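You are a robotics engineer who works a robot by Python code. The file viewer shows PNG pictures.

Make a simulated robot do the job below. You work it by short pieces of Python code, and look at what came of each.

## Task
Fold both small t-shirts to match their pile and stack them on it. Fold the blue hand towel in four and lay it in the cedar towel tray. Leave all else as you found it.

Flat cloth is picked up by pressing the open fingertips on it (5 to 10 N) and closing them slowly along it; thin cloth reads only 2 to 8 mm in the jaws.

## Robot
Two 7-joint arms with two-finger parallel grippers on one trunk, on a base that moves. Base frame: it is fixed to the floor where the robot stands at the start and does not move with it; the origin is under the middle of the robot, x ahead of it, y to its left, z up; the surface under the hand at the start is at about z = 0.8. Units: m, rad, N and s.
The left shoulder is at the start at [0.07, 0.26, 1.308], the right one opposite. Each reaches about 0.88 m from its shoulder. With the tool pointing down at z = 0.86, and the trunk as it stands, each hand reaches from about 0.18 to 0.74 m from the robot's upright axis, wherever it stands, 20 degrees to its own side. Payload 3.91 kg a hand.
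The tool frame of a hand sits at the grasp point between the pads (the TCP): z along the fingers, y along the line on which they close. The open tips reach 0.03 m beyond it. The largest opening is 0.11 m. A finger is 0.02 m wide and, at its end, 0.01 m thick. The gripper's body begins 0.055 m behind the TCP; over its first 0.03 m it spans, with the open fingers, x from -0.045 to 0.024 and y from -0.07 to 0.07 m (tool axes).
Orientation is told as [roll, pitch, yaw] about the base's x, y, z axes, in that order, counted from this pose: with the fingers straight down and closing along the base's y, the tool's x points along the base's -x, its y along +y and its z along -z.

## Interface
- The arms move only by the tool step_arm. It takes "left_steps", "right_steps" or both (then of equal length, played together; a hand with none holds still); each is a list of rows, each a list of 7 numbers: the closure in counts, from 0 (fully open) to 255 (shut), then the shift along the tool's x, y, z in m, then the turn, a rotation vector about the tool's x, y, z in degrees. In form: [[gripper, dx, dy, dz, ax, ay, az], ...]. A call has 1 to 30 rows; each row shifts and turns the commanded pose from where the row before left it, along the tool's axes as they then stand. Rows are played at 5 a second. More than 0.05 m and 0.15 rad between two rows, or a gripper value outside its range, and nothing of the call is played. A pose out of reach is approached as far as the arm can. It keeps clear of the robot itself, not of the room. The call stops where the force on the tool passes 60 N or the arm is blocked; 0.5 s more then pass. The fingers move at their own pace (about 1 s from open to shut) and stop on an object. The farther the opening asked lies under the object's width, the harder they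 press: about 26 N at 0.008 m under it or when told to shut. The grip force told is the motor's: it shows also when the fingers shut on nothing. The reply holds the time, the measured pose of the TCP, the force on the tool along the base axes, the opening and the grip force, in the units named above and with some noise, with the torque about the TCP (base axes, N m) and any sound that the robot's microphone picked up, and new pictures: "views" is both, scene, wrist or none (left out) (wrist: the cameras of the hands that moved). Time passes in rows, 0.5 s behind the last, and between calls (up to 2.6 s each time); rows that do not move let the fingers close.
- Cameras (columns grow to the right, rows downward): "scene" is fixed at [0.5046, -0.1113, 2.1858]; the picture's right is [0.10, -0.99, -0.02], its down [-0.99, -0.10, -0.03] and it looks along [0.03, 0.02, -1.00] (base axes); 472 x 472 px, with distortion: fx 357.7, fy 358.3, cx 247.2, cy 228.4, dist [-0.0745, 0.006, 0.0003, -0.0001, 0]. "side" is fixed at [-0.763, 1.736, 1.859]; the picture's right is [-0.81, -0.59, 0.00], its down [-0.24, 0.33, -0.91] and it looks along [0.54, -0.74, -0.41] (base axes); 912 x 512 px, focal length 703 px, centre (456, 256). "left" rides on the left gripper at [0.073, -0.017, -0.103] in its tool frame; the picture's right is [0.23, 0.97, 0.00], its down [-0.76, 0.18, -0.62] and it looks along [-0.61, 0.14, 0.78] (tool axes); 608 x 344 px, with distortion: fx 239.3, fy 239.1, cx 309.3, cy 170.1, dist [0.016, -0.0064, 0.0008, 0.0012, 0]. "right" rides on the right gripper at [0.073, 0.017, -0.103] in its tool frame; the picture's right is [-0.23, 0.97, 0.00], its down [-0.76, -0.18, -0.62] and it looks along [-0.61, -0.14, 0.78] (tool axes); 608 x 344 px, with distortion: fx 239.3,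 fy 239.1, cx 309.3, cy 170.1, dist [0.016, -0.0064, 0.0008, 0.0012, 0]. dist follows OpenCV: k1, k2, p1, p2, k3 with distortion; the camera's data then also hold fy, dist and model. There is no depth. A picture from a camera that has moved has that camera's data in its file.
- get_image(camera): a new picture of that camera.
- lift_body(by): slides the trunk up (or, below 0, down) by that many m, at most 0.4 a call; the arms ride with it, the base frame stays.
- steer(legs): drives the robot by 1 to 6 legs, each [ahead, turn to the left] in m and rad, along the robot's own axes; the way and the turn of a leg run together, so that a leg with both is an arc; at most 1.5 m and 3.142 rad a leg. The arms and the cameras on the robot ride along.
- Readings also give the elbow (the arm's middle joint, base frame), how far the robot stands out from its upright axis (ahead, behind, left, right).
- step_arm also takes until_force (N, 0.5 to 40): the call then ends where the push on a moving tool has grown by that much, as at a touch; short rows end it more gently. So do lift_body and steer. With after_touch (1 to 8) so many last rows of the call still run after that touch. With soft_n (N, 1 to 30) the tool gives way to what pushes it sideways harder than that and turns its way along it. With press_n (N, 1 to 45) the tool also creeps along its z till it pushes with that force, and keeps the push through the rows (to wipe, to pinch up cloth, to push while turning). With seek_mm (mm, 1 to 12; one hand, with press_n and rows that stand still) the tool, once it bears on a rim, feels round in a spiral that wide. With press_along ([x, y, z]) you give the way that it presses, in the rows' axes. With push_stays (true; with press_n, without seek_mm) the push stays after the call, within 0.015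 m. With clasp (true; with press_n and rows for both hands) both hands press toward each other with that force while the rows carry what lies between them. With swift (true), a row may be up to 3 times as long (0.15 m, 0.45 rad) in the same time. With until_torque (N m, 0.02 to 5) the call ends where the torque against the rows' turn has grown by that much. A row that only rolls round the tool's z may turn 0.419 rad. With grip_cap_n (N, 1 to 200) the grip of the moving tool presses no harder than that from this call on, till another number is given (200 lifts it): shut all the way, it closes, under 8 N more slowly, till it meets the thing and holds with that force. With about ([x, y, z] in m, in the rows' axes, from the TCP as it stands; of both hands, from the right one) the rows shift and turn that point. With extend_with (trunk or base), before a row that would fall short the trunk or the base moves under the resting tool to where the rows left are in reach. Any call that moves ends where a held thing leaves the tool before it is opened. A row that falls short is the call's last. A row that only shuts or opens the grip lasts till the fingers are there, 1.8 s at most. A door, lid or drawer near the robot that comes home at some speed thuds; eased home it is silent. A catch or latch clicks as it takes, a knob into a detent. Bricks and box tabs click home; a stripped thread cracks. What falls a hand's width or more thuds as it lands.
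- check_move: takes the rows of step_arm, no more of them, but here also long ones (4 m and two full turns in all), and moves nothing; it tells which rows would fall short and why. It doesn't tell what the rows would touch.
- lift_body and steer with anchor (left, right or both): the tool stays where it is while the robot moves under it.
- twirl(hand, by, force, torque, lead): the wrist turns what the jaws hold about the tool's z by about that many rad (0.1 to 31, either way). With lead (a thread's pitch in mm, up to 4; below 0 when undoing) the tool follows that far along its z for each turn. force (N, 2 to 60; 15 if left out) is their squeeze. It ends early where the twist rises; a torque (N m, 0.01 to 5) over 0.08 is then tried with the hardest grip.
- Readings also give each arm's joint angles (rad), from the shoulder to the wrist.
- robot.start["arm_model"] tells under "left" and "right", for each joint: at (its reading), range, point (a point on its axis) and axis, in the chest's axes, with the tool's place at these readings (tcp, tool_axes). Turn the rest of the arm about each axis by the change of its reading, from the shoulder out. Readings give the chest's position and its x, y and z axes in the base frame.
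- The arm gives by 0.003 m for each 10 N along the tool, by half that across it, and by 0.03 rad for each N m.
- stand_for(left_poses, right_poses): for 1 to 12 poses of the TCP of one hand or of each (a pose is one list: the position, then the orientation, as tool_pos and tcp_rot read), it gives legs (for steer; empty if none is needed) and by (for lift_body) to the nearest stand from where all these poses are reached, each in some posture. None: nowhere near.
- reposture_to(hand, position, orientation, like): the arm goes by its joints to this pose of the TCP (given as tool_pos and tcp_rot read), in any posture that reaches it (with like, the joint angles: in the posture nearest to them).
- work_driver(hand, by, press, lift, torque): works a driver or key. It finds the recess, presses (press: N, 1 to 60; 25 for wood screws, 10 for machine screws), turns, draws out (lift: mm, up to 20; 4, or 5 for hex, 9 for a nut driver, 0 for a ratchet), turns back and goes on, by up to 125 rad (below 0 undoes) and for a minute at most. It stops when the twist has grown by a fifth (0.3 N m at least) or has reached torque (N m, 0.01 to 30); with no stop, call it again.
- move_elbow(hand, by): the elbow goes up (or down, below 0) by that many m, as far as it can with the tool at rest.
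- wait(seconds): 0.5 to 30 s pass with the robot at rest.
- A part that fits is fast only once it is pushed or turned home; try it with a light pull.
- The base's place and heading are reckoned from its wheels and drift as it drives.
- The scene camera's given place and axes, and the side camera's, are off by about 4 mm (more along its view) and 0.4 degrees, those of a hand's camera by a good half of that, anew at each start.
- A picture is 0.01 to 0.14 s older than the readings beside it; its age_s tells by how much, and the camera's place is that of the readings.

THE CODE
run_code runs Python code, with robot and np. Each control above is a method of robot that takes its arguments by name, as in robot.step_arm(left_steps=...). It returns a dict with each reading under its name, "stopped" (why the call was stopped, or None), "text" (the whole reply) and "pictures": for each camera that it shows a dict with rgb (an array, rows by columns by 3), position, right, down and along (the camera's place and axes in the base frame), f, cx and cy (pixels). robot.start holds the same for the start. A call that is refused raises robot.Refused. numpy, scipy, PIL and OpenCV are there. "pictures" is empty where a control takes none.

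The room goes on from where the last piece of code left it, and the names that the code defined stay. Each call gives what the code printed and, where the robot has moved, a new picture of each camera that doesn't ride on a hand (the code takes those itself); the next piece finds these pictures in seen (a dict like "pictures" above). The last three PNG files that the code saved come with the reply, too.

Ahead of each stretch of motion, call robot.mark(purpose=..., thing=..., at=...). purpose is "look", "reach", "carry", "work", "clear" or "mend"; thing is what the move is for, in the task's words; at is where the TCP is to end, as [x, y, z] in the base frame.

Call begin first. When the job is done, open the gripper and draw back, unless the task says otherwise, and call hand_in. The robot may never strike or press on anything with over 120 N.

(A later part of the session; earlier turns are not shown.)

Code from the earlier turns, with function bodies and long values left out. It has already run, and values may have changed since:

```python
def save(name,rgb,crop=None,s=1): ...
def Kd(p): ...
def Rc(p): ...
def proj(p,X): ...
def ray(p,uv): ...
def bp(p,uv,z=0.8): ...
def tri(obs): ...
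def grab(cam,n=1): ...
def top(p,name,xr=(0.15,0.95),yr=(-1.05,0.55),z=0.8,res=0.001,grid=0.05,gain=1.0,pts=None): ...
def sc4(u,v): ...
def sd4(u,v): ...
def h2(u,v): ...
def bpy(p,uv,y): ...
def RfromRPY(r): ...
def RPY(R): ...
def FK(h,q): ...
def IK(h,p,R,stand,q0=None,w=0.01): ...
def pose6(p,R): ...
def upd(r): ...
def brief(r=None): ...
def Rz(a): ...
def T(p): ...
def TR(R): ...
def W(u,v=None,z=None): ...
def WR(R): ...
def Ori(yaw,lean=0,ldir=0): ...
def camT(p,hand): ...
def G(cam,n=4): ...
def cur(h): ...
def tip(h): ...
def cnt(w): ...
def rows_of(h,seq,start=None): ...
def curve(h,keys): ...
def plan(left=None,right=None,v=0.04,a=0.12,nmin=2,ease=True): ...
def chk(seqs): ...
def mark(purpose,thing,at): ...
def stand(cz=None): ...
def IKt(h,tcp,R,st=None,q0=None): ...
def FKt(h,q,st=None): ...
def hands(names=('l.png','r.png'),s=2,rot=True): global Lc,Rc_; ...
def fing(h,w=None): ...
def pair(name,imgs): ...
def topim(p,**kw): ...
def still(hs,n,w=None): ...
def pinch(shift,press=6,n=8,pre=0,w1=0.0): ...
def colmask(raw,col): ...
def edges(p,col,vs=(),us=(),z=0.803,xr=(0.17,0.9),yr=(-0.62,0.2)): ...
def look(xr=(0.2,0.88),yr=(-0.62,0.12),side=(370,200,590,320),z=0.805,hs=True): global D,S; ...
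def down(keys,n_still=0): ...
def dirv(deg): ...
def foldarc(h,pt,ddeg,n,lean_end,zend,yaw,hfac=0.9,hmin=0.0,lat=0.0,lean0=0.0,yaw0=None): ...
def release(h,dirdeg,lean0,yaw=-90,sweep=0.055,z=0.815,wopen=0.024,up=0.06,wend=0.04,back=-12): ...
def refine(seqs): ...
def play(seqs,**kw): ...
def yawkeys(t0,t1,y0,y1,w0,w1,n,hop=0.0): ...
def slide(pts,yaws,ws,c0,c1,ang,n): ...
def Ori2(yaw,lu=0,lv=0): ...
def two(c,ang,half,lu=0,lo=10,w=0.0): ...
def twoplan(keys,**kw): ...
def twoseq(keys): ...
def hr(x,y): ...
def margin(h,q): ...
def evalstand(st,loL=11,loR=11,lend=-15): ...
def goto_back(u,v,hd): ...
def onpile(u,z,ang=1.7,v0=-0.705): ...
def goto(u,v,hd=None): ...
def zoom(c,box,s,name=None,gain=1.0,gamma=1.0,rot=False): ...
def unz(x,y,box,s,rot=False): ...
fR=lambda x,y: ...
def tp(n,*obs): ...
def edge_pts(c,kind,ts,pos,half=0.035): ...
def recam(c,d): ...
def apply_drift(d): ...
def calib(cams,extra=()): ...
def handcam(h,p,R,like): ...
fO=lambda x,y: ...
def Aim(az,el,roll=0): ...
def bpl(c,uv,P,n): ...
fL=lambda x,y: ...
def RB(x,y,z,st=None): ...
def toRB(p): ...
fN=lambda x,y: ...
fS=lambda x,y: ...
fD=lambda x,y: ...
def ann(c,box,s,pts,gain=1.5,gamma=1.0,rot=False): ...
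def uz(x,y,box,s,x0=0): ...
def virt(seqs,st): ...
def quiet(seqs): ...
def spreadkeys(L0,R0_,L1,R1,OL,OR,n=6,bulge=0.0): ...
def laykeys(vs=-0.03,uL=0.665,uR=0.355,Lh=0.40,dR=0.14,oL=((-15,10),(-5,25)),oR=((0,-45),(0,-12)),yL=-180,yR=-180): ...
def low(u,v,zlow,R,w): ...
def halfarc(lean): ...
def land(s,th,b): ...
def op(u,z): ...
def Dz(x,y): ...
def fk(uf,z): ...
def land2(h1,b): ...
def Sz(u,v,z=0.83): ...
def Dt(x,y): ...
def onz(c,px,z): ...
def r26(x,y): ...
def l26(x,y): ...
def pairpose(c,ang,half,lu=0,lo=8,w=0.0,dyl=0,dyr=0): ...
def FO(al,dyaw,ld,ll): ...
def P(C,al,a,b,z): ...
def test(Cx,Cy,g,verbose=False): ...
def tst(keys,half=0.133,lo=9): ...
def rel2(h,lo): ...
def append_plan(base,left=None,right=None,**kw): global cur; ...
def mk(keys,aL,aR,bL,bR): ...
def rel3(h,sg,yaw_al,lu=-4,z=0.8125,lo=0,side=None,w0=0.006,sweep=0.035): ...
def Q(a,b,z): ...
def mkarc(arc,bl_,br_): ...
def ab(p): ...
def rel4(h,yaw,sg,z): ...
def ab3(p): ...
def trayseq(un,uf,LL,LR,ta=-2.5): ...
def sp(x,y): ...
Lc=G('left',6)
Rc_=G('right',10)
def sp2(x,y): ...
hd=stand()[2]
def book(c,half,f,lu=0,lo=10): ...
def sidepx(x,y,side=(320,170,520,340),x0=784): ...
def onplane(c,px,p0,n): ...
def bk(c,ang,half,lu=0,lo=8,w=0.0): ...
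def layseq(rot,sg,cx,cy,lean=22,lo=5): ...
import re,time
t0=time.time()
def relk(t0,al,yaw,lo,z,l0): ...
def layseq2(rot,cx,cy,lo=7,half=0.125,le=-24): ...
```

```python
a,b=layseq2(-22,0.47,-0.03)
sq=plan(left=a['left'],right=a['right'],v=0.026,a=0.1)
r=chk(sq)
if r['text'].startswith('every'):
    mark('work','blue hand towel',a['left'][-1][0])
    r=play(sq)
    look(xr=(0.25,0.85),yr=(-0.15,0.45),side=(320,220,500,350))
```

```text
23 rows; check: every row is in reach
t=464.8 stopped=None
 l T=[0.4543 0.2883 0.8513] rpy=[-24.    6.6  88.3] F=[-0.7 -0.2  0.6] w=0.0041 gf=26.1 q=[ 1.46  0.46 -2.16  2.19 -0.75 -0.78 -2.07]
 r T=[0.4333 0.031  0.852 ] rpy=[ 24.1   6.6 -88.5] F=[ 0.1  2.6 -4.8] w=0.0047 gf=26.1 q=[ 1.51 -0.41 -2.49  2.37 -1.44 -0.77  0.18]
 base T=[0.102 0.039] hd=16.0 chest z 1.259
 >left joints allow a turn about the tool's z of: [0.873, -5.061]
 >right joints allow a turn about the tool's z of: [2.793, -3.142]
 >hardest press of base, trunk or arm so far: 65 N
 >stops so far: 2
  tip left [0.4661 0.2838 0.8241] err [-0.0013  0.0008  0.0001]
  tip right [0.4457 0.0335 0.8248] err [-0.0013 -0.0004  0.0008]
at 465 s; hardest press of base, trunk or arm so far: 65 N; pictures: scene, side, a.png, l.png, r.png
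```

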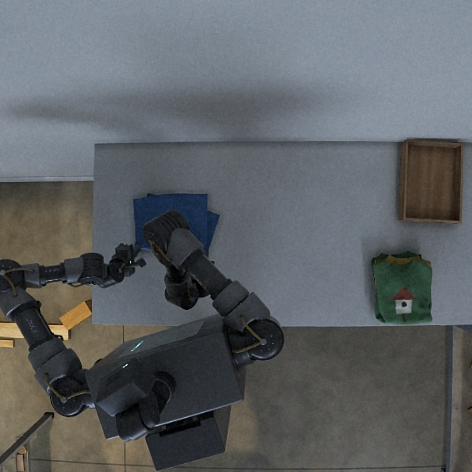

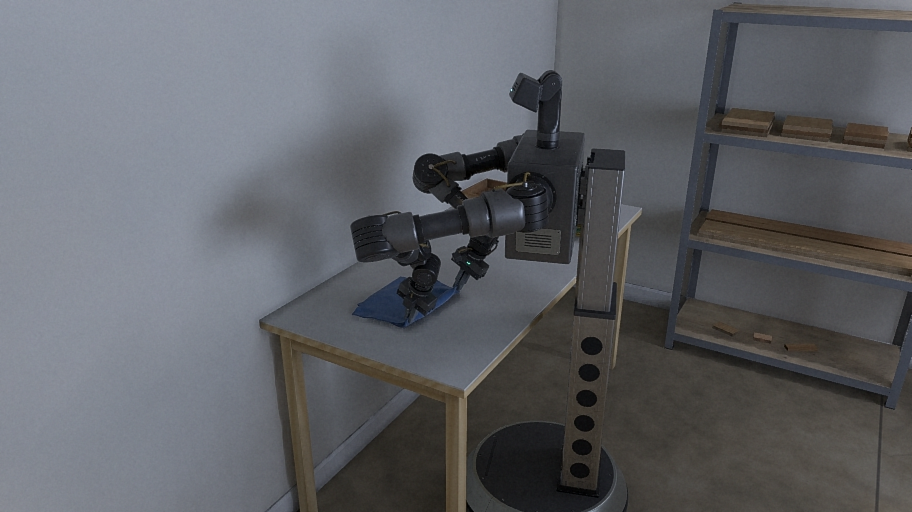

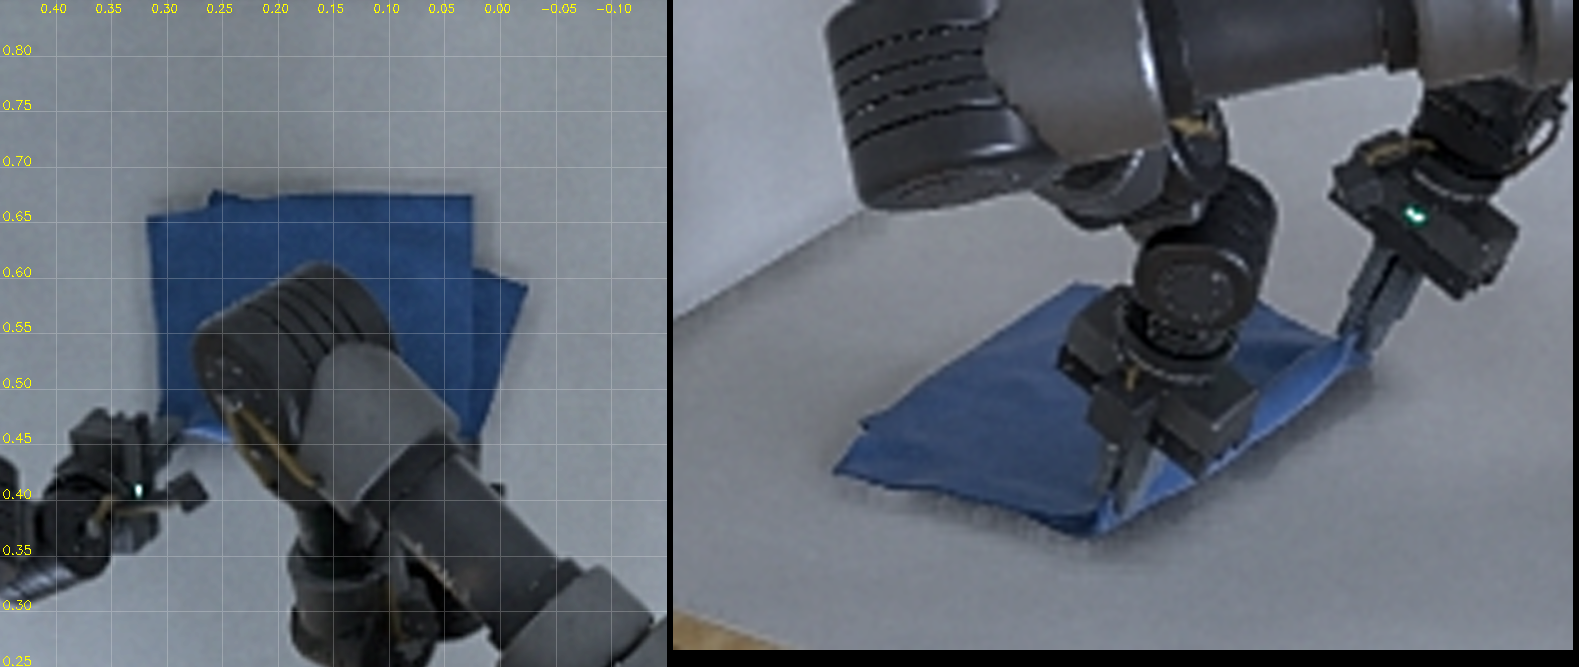

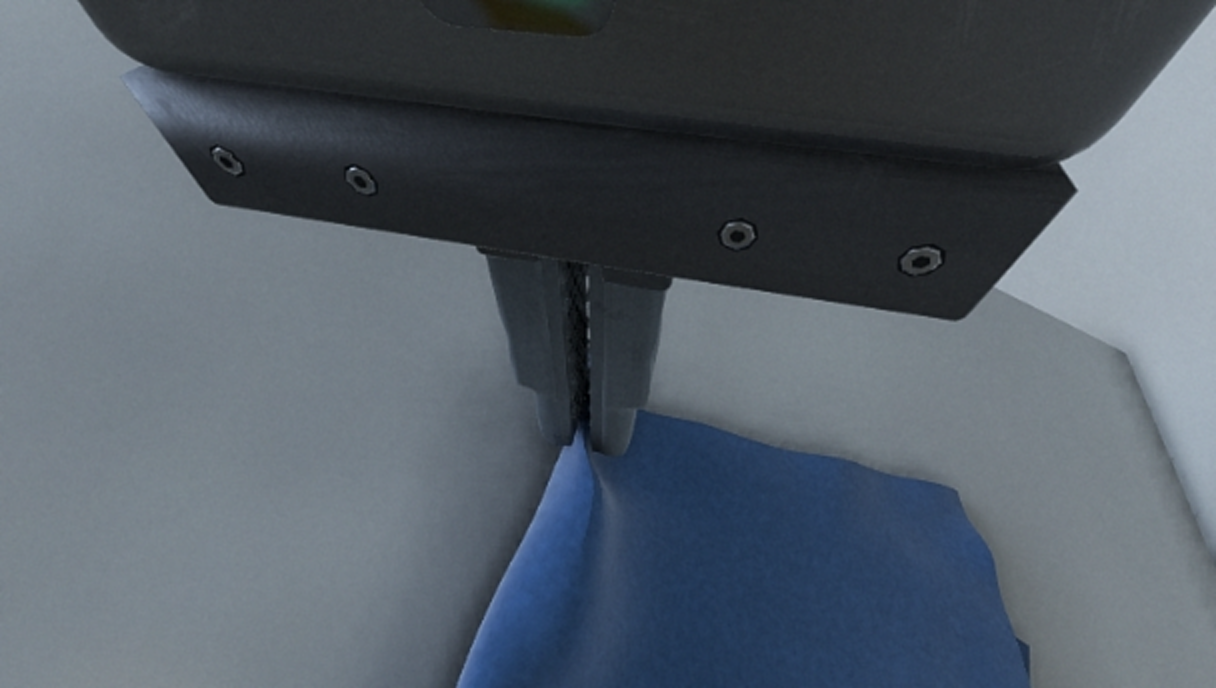

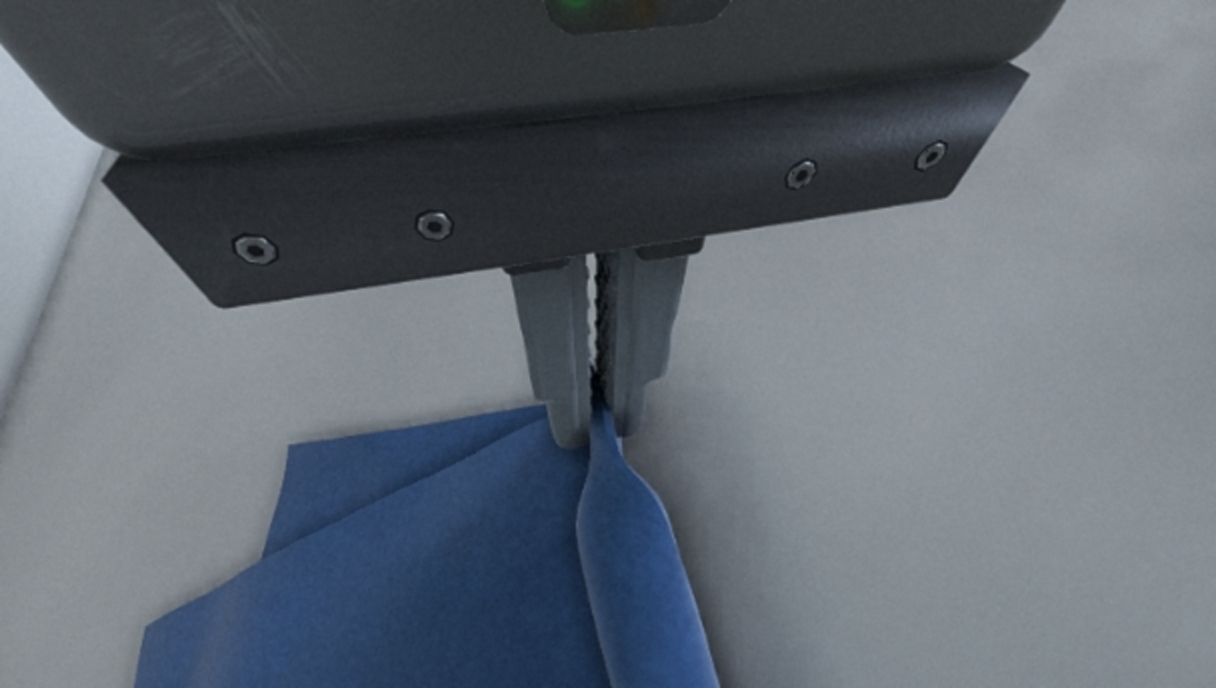

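```python
alt=4.0
TL=np.array([0.655,0.318,0]); TRc=np.array([0.675,0.024,0])
hovL=(P(TL,alt,-0.04,-0.022,0.865),FO(alt,-270,0,4),0.04); hovR=(P(TRc,alt,-0.04,0.024,0.865),FO(alt,-90,0,-4),0.04)
midL=(0.55*b['left'][-1][0]+0.45*hovL[0]+[0,0,0.02],FO(0,-270,2,6),0.04); midR=(0.55*b['right'][-1][0]+0.45*hovR[0]+[0,0,0.02],FO(0,-90,2,-8),0.04)
sq=append_plan(b,left=[midL,hovL],right=[midR,hovR],v=0.04)
r=chk(sq)
if r['text'].startswith('every'):
    mark('mend','blue hand towel',hovL[0])
    r=play(sq)
    look(xr=(0.3,0.8),yr=(-0.1,0.4),side=(320,220,500,350))
```

```text
17 rows; check: every row is in reach
t=468.8 stopped=None
 l T=[0.6173 0.2957 0.8955] rpy=[ 0.1  4.2 98.7] F=[-0.8  0.3  0.5] w=0.0394 gf=0.0 q=[ 1.64  0.12 -2.12  1.36 -0.99  0.21 -2.09]
 r T=[0.6339 0.0422 0.895 ] rpy=[ -0.2   4.3 -81.8] F=[ 0.1  2.2 -4.7] w=0.0398 gf=0.0 q=[ 1.68  0.35 -2.15  1.75 -0.95  0.01 -1.53]
 base T=[0.102 0.039] hd=16.0 chest z 1.259
 >left joints allow a turn about the tool's z of: [1.047, -5.236]
 >right joints allow a turn about the tool's z of: [4.712, -1.571]
 >hardest press of base, trunk or arm so far: 65 N
 >stops so far: 2
  tip left [0.6174 0.2935 0.8656] err [0.0007 0.0002 0.0006]
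  tip right [0.6336 0.0444 0.8651] err [ 0.0002 -0.0008  0.0001]
at 469 s; hardest press of base, trunk or arm so far: 65 N; pictures: scene, side, a.png, l.png, r.png
```

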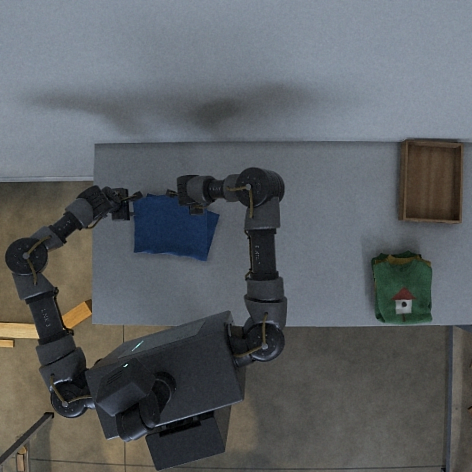

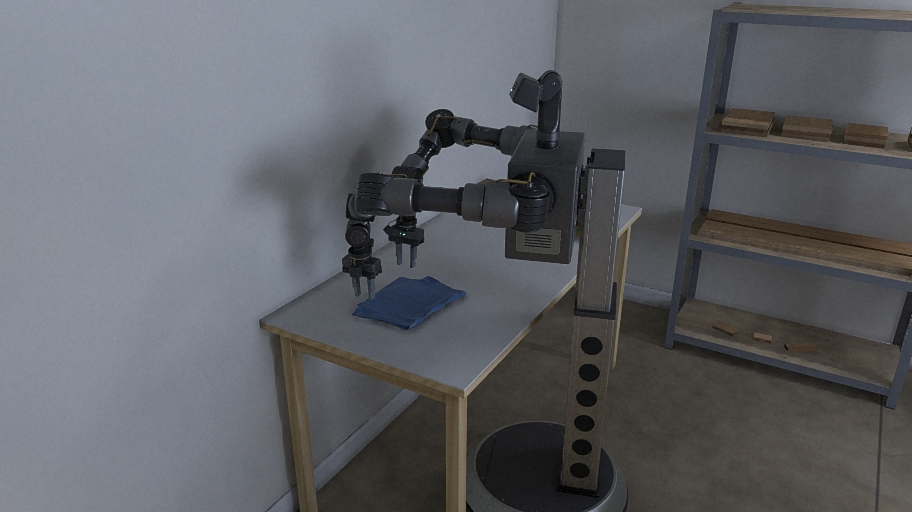

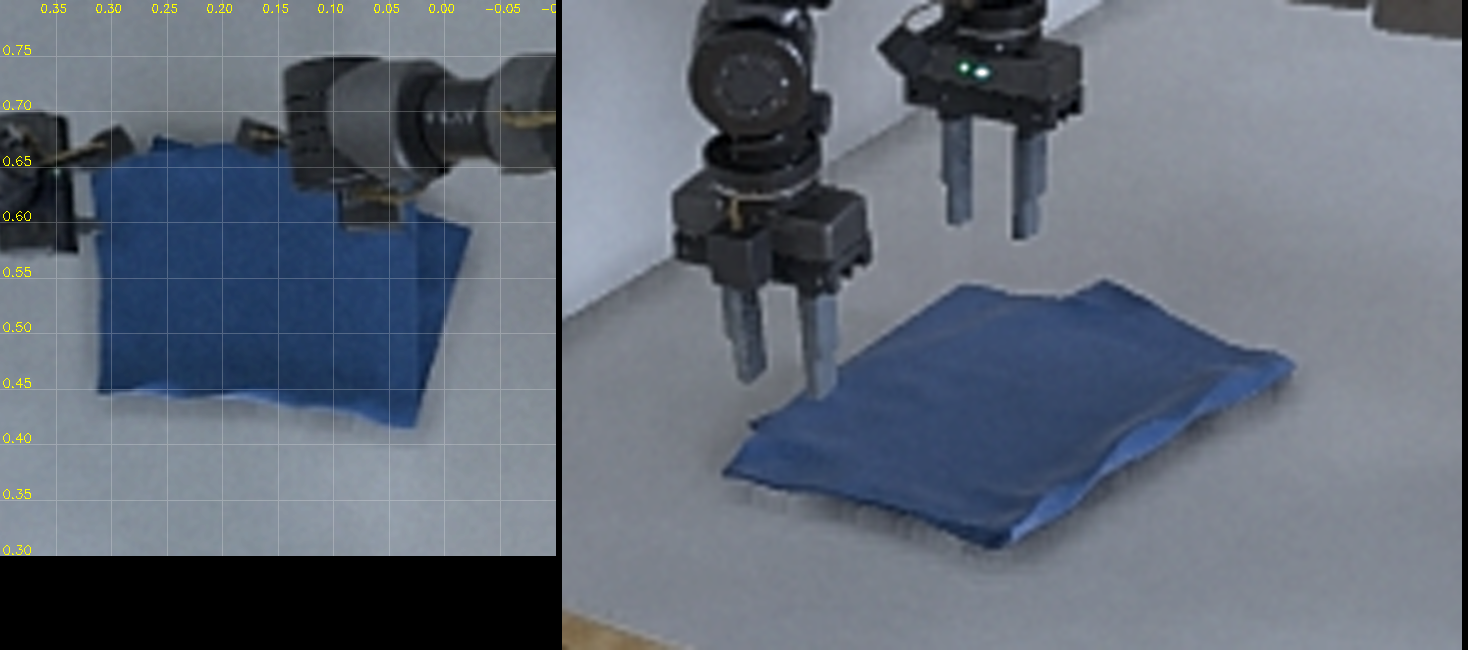

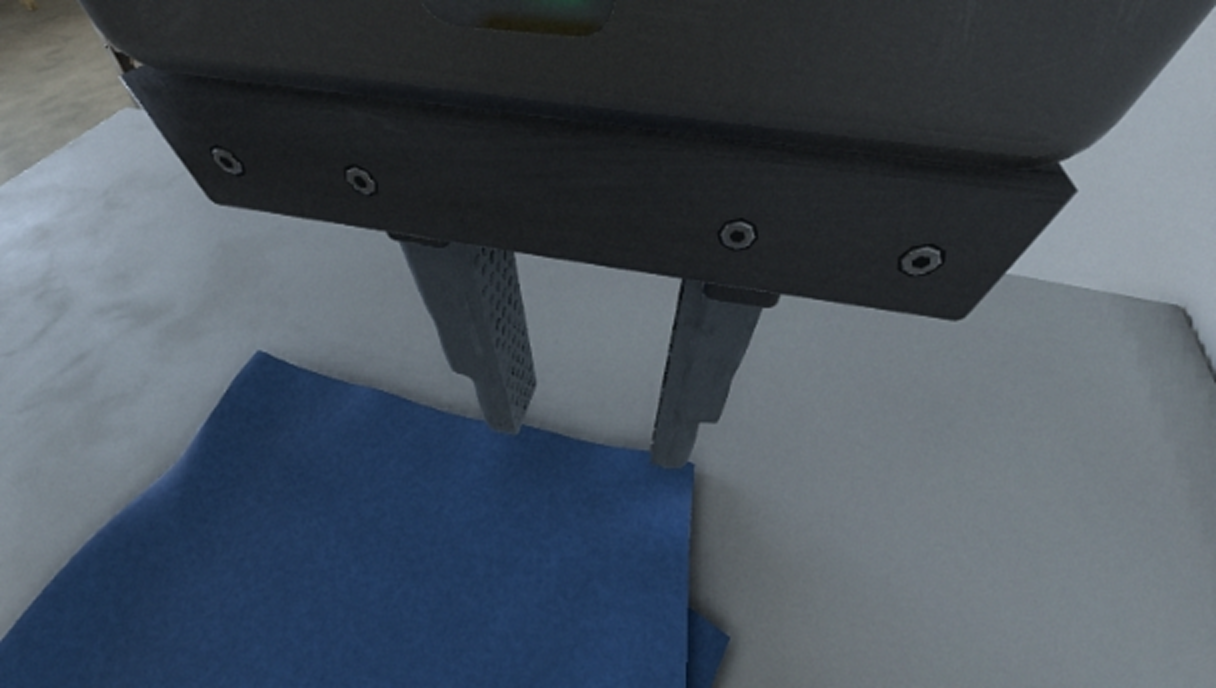

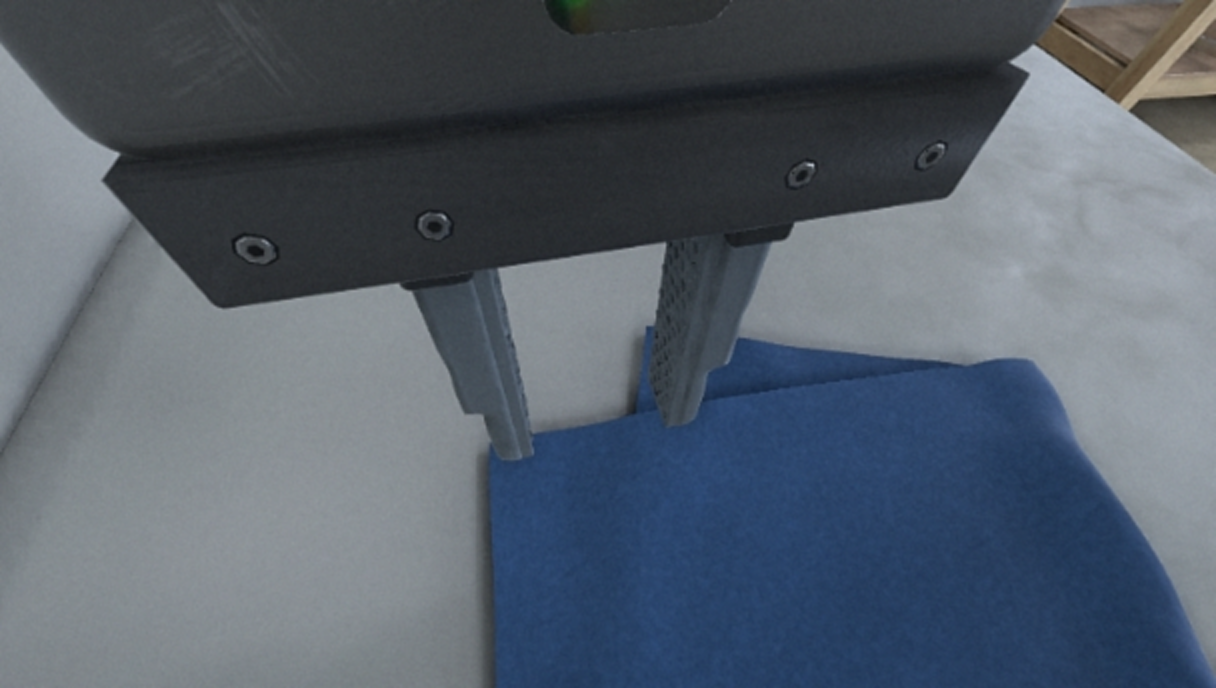

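```python
for nm,c,p,z in (('TL',Lc,(693,464),0.804),('L side',Lc,(530,428),0.805),('BL',Lc,(730,637),0.804),('x',Lc,(689,607),0.804),('creaseL',Lc,(259,351),0.808),('top edge',Lc,(686,680),0.808),
                 ('TR',Rc_,(489,447),0.804),('R side',Rc_,(637,414),0.808),('BR',Rc_,(647,326),0.804),('b edge',Rc_,(637,410),0.804),('creaseR',Rc_,(1030,361),0.808),('top edge',Rc_,(496,680),0.804)):
    print(nm,onz(c,hr(*p),z).round(4))
```

```text
TL [0.6522 0.316  0.804 ]
L side [0.5787 0.3108 0.805 ]
BL [0.6767 0.2569 0.804 ]
x [0.661  0.2618 0.804 ]
creaseL [0.4353 0.3094 0.808 ]
top edge [0.6637 0.2398 0.808 ]
TR [0.6755 0.0206 0.804 ]
R side [0.6086 0.0167 0.808 ]
BR [ 0.5921 -0.034   0.804 ]
b edge [0.6074 0.0128 0.804 ]
creaseR [0.4112 0.0178 0.808 ]
top edge [0.676  0.1051 0.804 ]
at 469 s; hardest press of base, trunk or arm so far: 65 N; pictures: none, as the robot has not moved
```

```python
alt=4.5; alb=-16.2
TL=np.array([0.6525,0.316,0]); TRc=np.array([0.6755,0.0206,0]); CB=np.array([0.6344,0.1115,0])
pL=P(TL,alt,-0.031,-0.018,0.808); pR=P(TRc,alt,-0.031,0.020,0.808)
dn={'left':[(pL+[0,0,0.018],FO(alt,-270,0.5,2),0.036),(pL,FO(alt,-270,0.5,2),0.036)],'right':[(pR+[0,0,0.018],FO(alt,-90,1,-2),0.036),(pR,FO(alt,-90,1,-2),0.036)]}
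def relay(CB,alb,half=0.128):
    c0=0.5*(pL+pR); a0=(c0-CB)@dirv(alb); b0=(c0-CB)@dirv(alb+90); ks=[]
    for a_,z,f,lu in((a0-0.012,0.835,0.05,0),(-0.085,0.895,0.35,2),(-0.17,0.935,0.75,6),(-0.245,0.948,1,10),(-0.19,0.945,1,8),(-0.125,0.915,1,5),(-0.075,0.865,1,3),(-0.052,0.828,1,1)):
        ks.append(bk(P(CB,alb,a_,b0*(1-f),z),alt+(alb-alt)*f,half,lu,4))
    return {'left':[k[0] for k in ks],'right':[k[1] for k in ks]}
rl=relay(CB,alb)
end=bk(P(CB,alb,-0.025,0,0.803),alb,0.128,2,2)
print(np.linalg.norm(pL-pR))
print(quiet({h:dn[h]+rl[h]+[end[i]] for i,h in enumerate(('left','right'))}))
deep={h:[(dn[h][-1][0]-[0,0,0.015],)+dn[h][-1][1:]] for h in dn}; print(quiet(deep))
```

```text
0.25829405837422104
every row is in reach
every row is in reach
at 469 s; hardest press of base, trunk or arm so far: 65 N; pictures: scene, side
```

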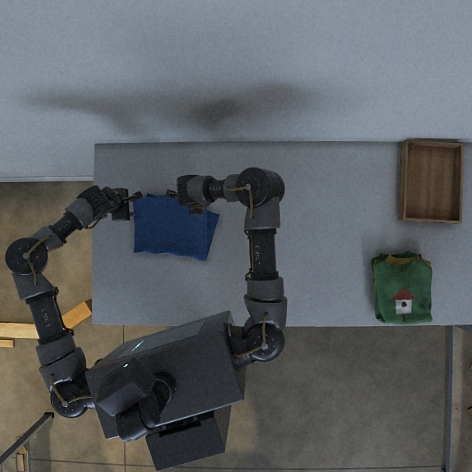

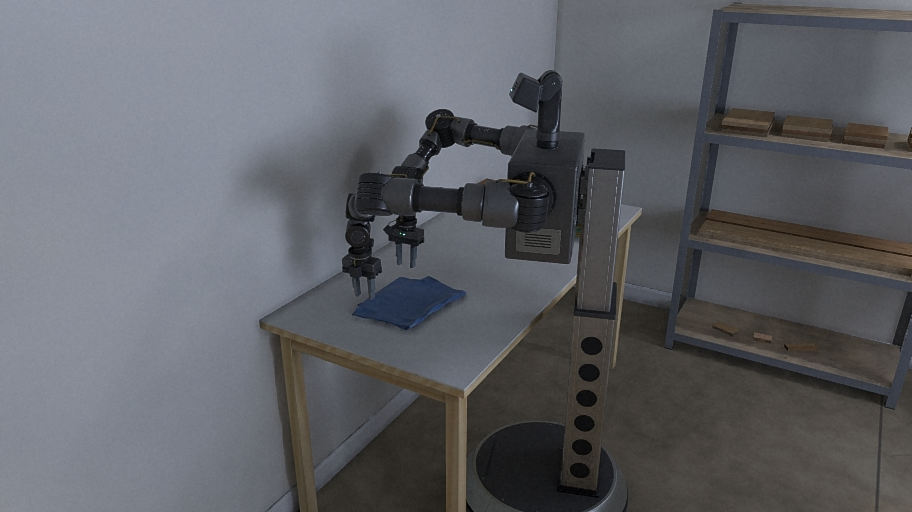

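```python
mark('mend','blue hand towel',pL)
r=play(plan(left=dn['left'],right=dn['right'],v=0.022))
hands()
```

```text
t=470.6 stopped=None
 l T=[0.6234 0.2961 0.8376] rpy=[ 0.2  1.9 98.6] F=[-0.8 -0.1  0.4] w=0.0364 gf=0.1 q=[ 1.53  0.05 -2.18  1.2  -0.95  0.19 -2.14]
 r T=[0.644  0.0371 0.8379] rpy=[ -1.    1.8 -81.2] F=[ 0.   1.8 -4.5] w=0.0358 gf=0.4 q=[ 1.57  0.3  -2.2   1.6  -0.92  0.   -1.63]
 base T=[0.102 0.039] hd=16.0 chest z 1.259
 >left joints allow a turn about the tool's z of: [1.047, -5.411]
 >right joints allow a turn about the tool's z of: [4.887, -1.396]
 >hardest press of base, trunk or arm so far: 65 N
 >stops so far: 2
  tip left [0.6234 0.2951 0.8076] err [ 0.0004 -0.0005 -0.0004]
  tip right [0.6434 0.038  0.8079] err [ 0.0004 -0.0001 -0.0001]
at 471 s; hardest press of base, trunk or arm so far: 65 N; pictures: scene, side, l.png, r.png
```

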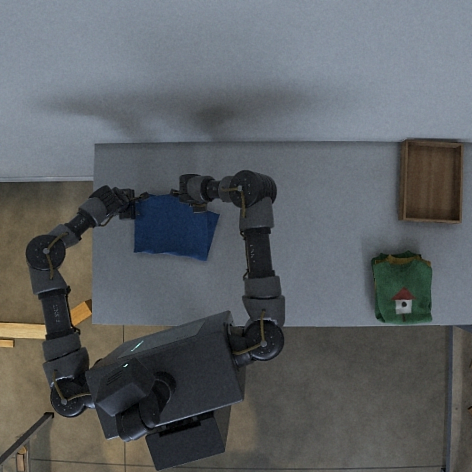

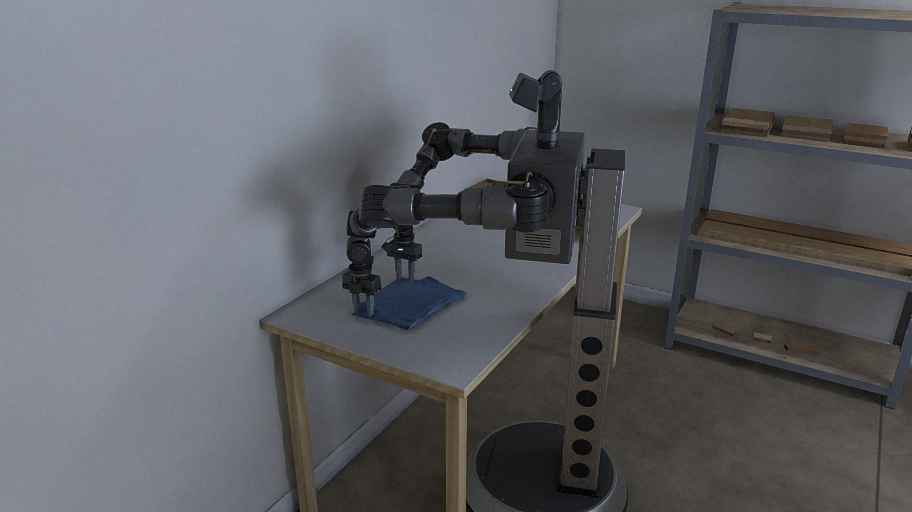

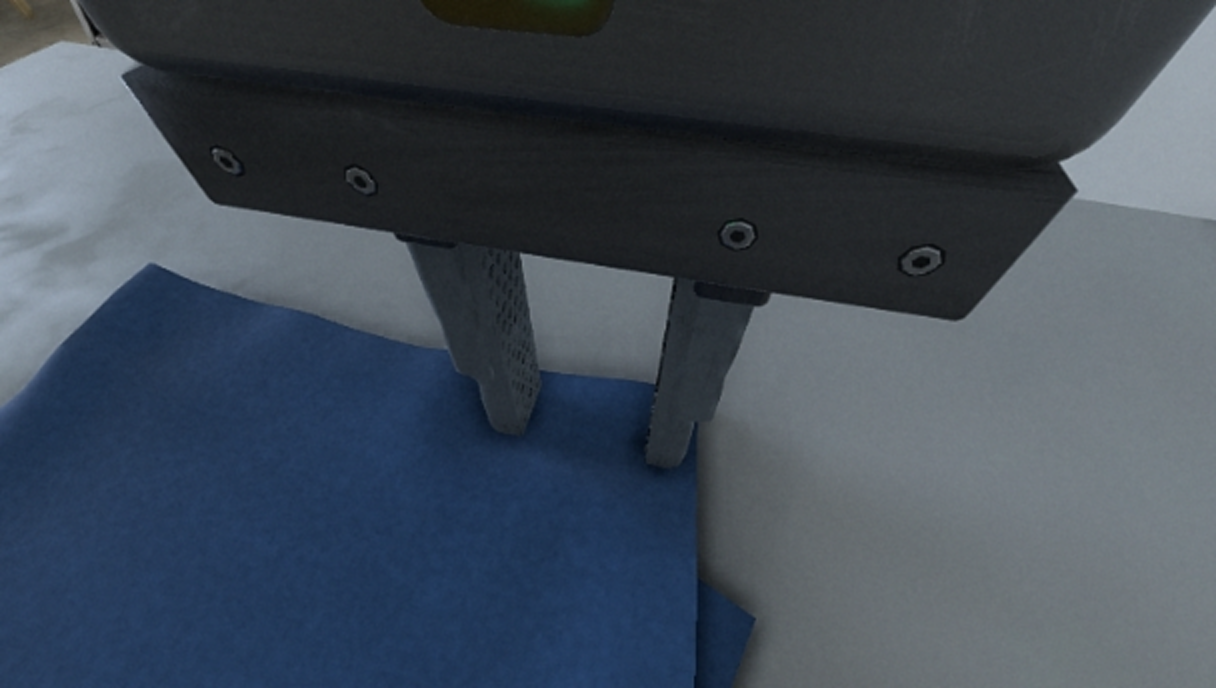

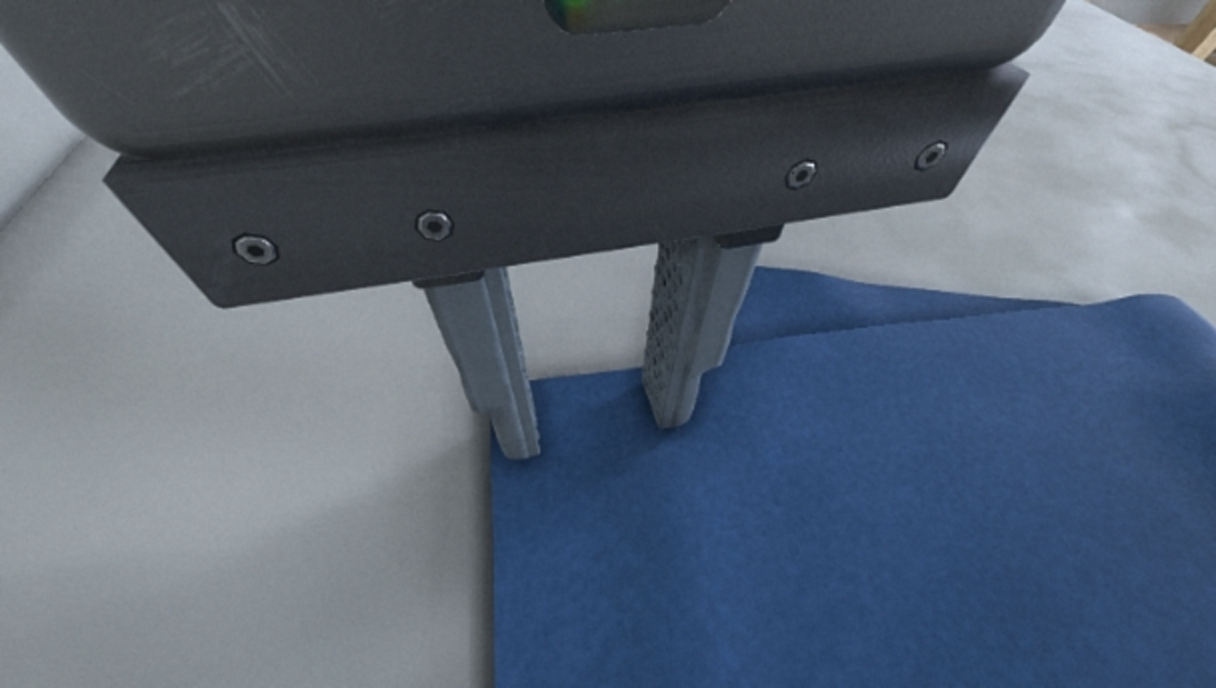

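```python
r=pinch({'left':[0,0,0],'right':dirv(alt)*0.003},press=6,n=8,pre=3)
hands()
```

```text
t=475.3 stopped=None
 l T=[0.6225 0.296  0.834 ] rpy=[ 0.3  2.  98.6] F=[0.5 0.3 6.8] w=0.0047 gf=26.0 q=[ 1.52  0.04 -2.19  1.19 -0.95  0.2  -2.15]
 r T=[0.6453 0.0381 0.8343] rpy=[ -1.2   2.1 -80.7] F=[-2.7  2.   6.7] w=0.0043 gf=25.5 q=[ 1.56  0.3  -2.2   1.57 -0.91  0.01 -1.65]
 base T=[0.102 0.039] hd=16.0 chest z 1.259
 >left joints allow a turn about the tool's z of: [1.047, -5.411]
 >right joints allow a turn about the tool's z of: [4.887, -1.396]
 >hardest press of base, trunk or arm so far: 65 N
 >stops so far: 2
[array([0.6224, 0.2949, 0.804 ]), array([0.6446, 0.0391, 0.8043])]
at 475 s; hardest press of base, trunk or arm so far: 65 N; pictures: scene, side, l.png, r.png
```

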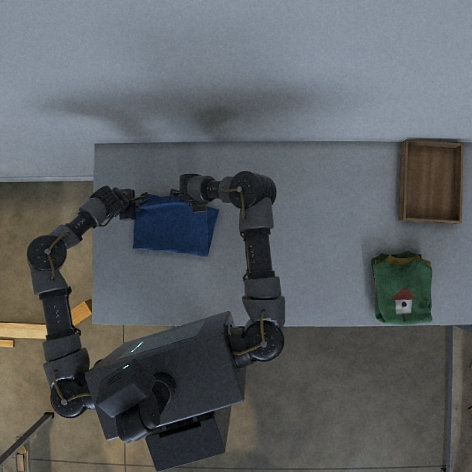

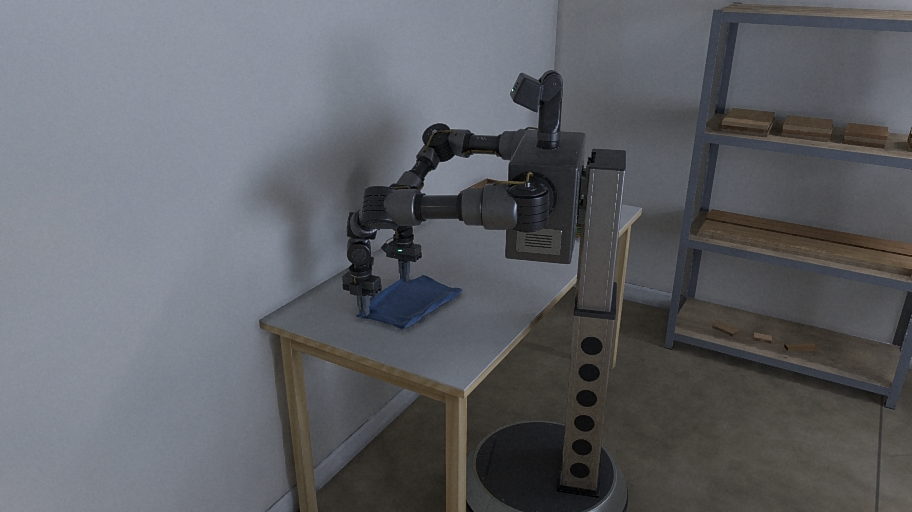

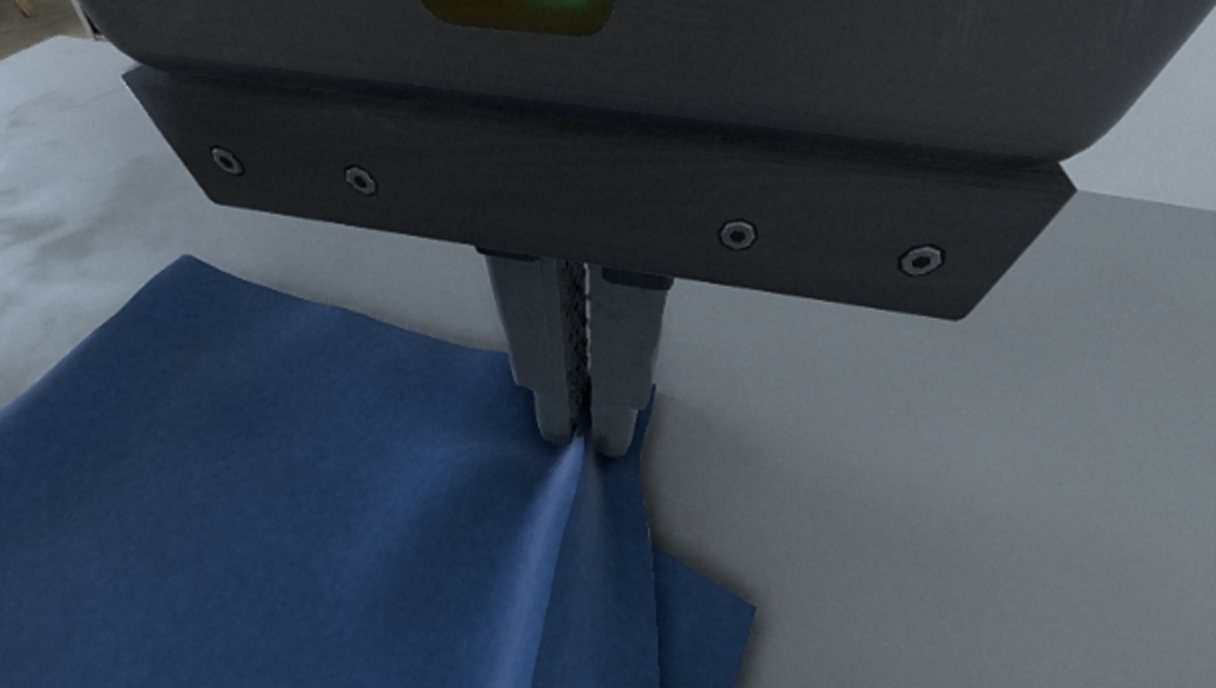

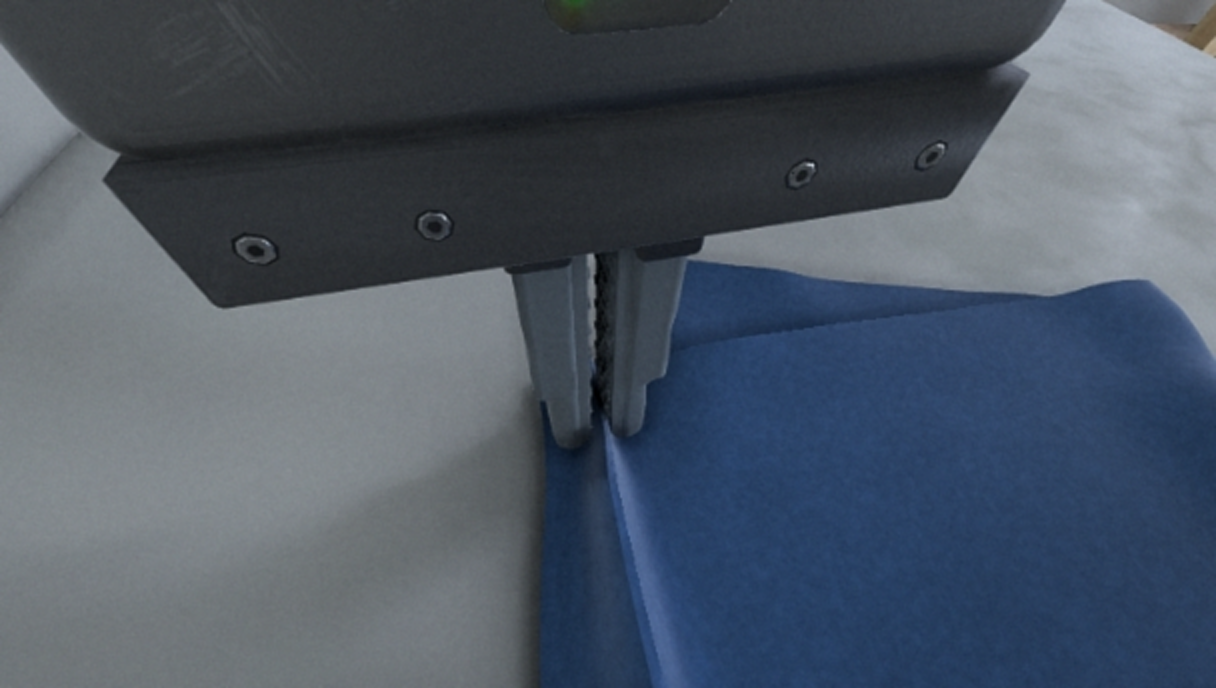

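```python
print(onz(Lc,hr(756,607),0.804))
CB=CB+np.array([0.008,0.0,0])
rl=relay(CB,alb+0.7)
sq=plan(left=rl['left'][:4],right=rl['right'][:4],v=0.028)
r=chk(sq)
if r['text'].startswith('every'):
    mark('work','blue hand towel',rl['left'][3][0])
    r=play(sq)
    look(xr=(0.3,0.8),yr=(-0.1,0.4),side=(320,220,500,350))
```

```text
[0.67468344 0.2589289  0.804     ]
14 rows; check: every row is in reach
t=478.6 stopped=None
 l T=[0.4461 0.3014 0.9742] rpy=[10.1  3.7 79.5] F=[-0.6  0.1 -0.1] w=0.0043 gf=26.4 q=[ 1.83  0.3  -2.04  2.06 -1.13  0.23 -2.01]
 r T=[0.3768 0.0525 0.9718] rpy=[  -9.6    3.5 -101.9] F=[ 0.3  2.1 -6.3] w=0.0043 gf=25.9 q=[ 1.78  0.09 -1.96  2.51 -0.99 -0.19 -0.24]
 base T=[0.102 0.039] hd=16.0 chest z 1.259
 >left joints allow a turn about the tool's z of: [1.047, -5.061]
 >right joints allow a turn about the tool's z of: [3.316, -2.618]
 >hardest press of base, trunk or arm so far: 65 N
 >stops so far: 2
  tip left [0.4405 0.3009 0.9447] err [ 0.      0.0006 -0.0033]
  tip right [0.3725 0.0556 0.9423] err [ 0.0004  0.002  -0.0057]
at 479 s; hardest press of base, trunk or arm so far: 65 N; pictures: scene, side, a.png, l.png, r.png
```

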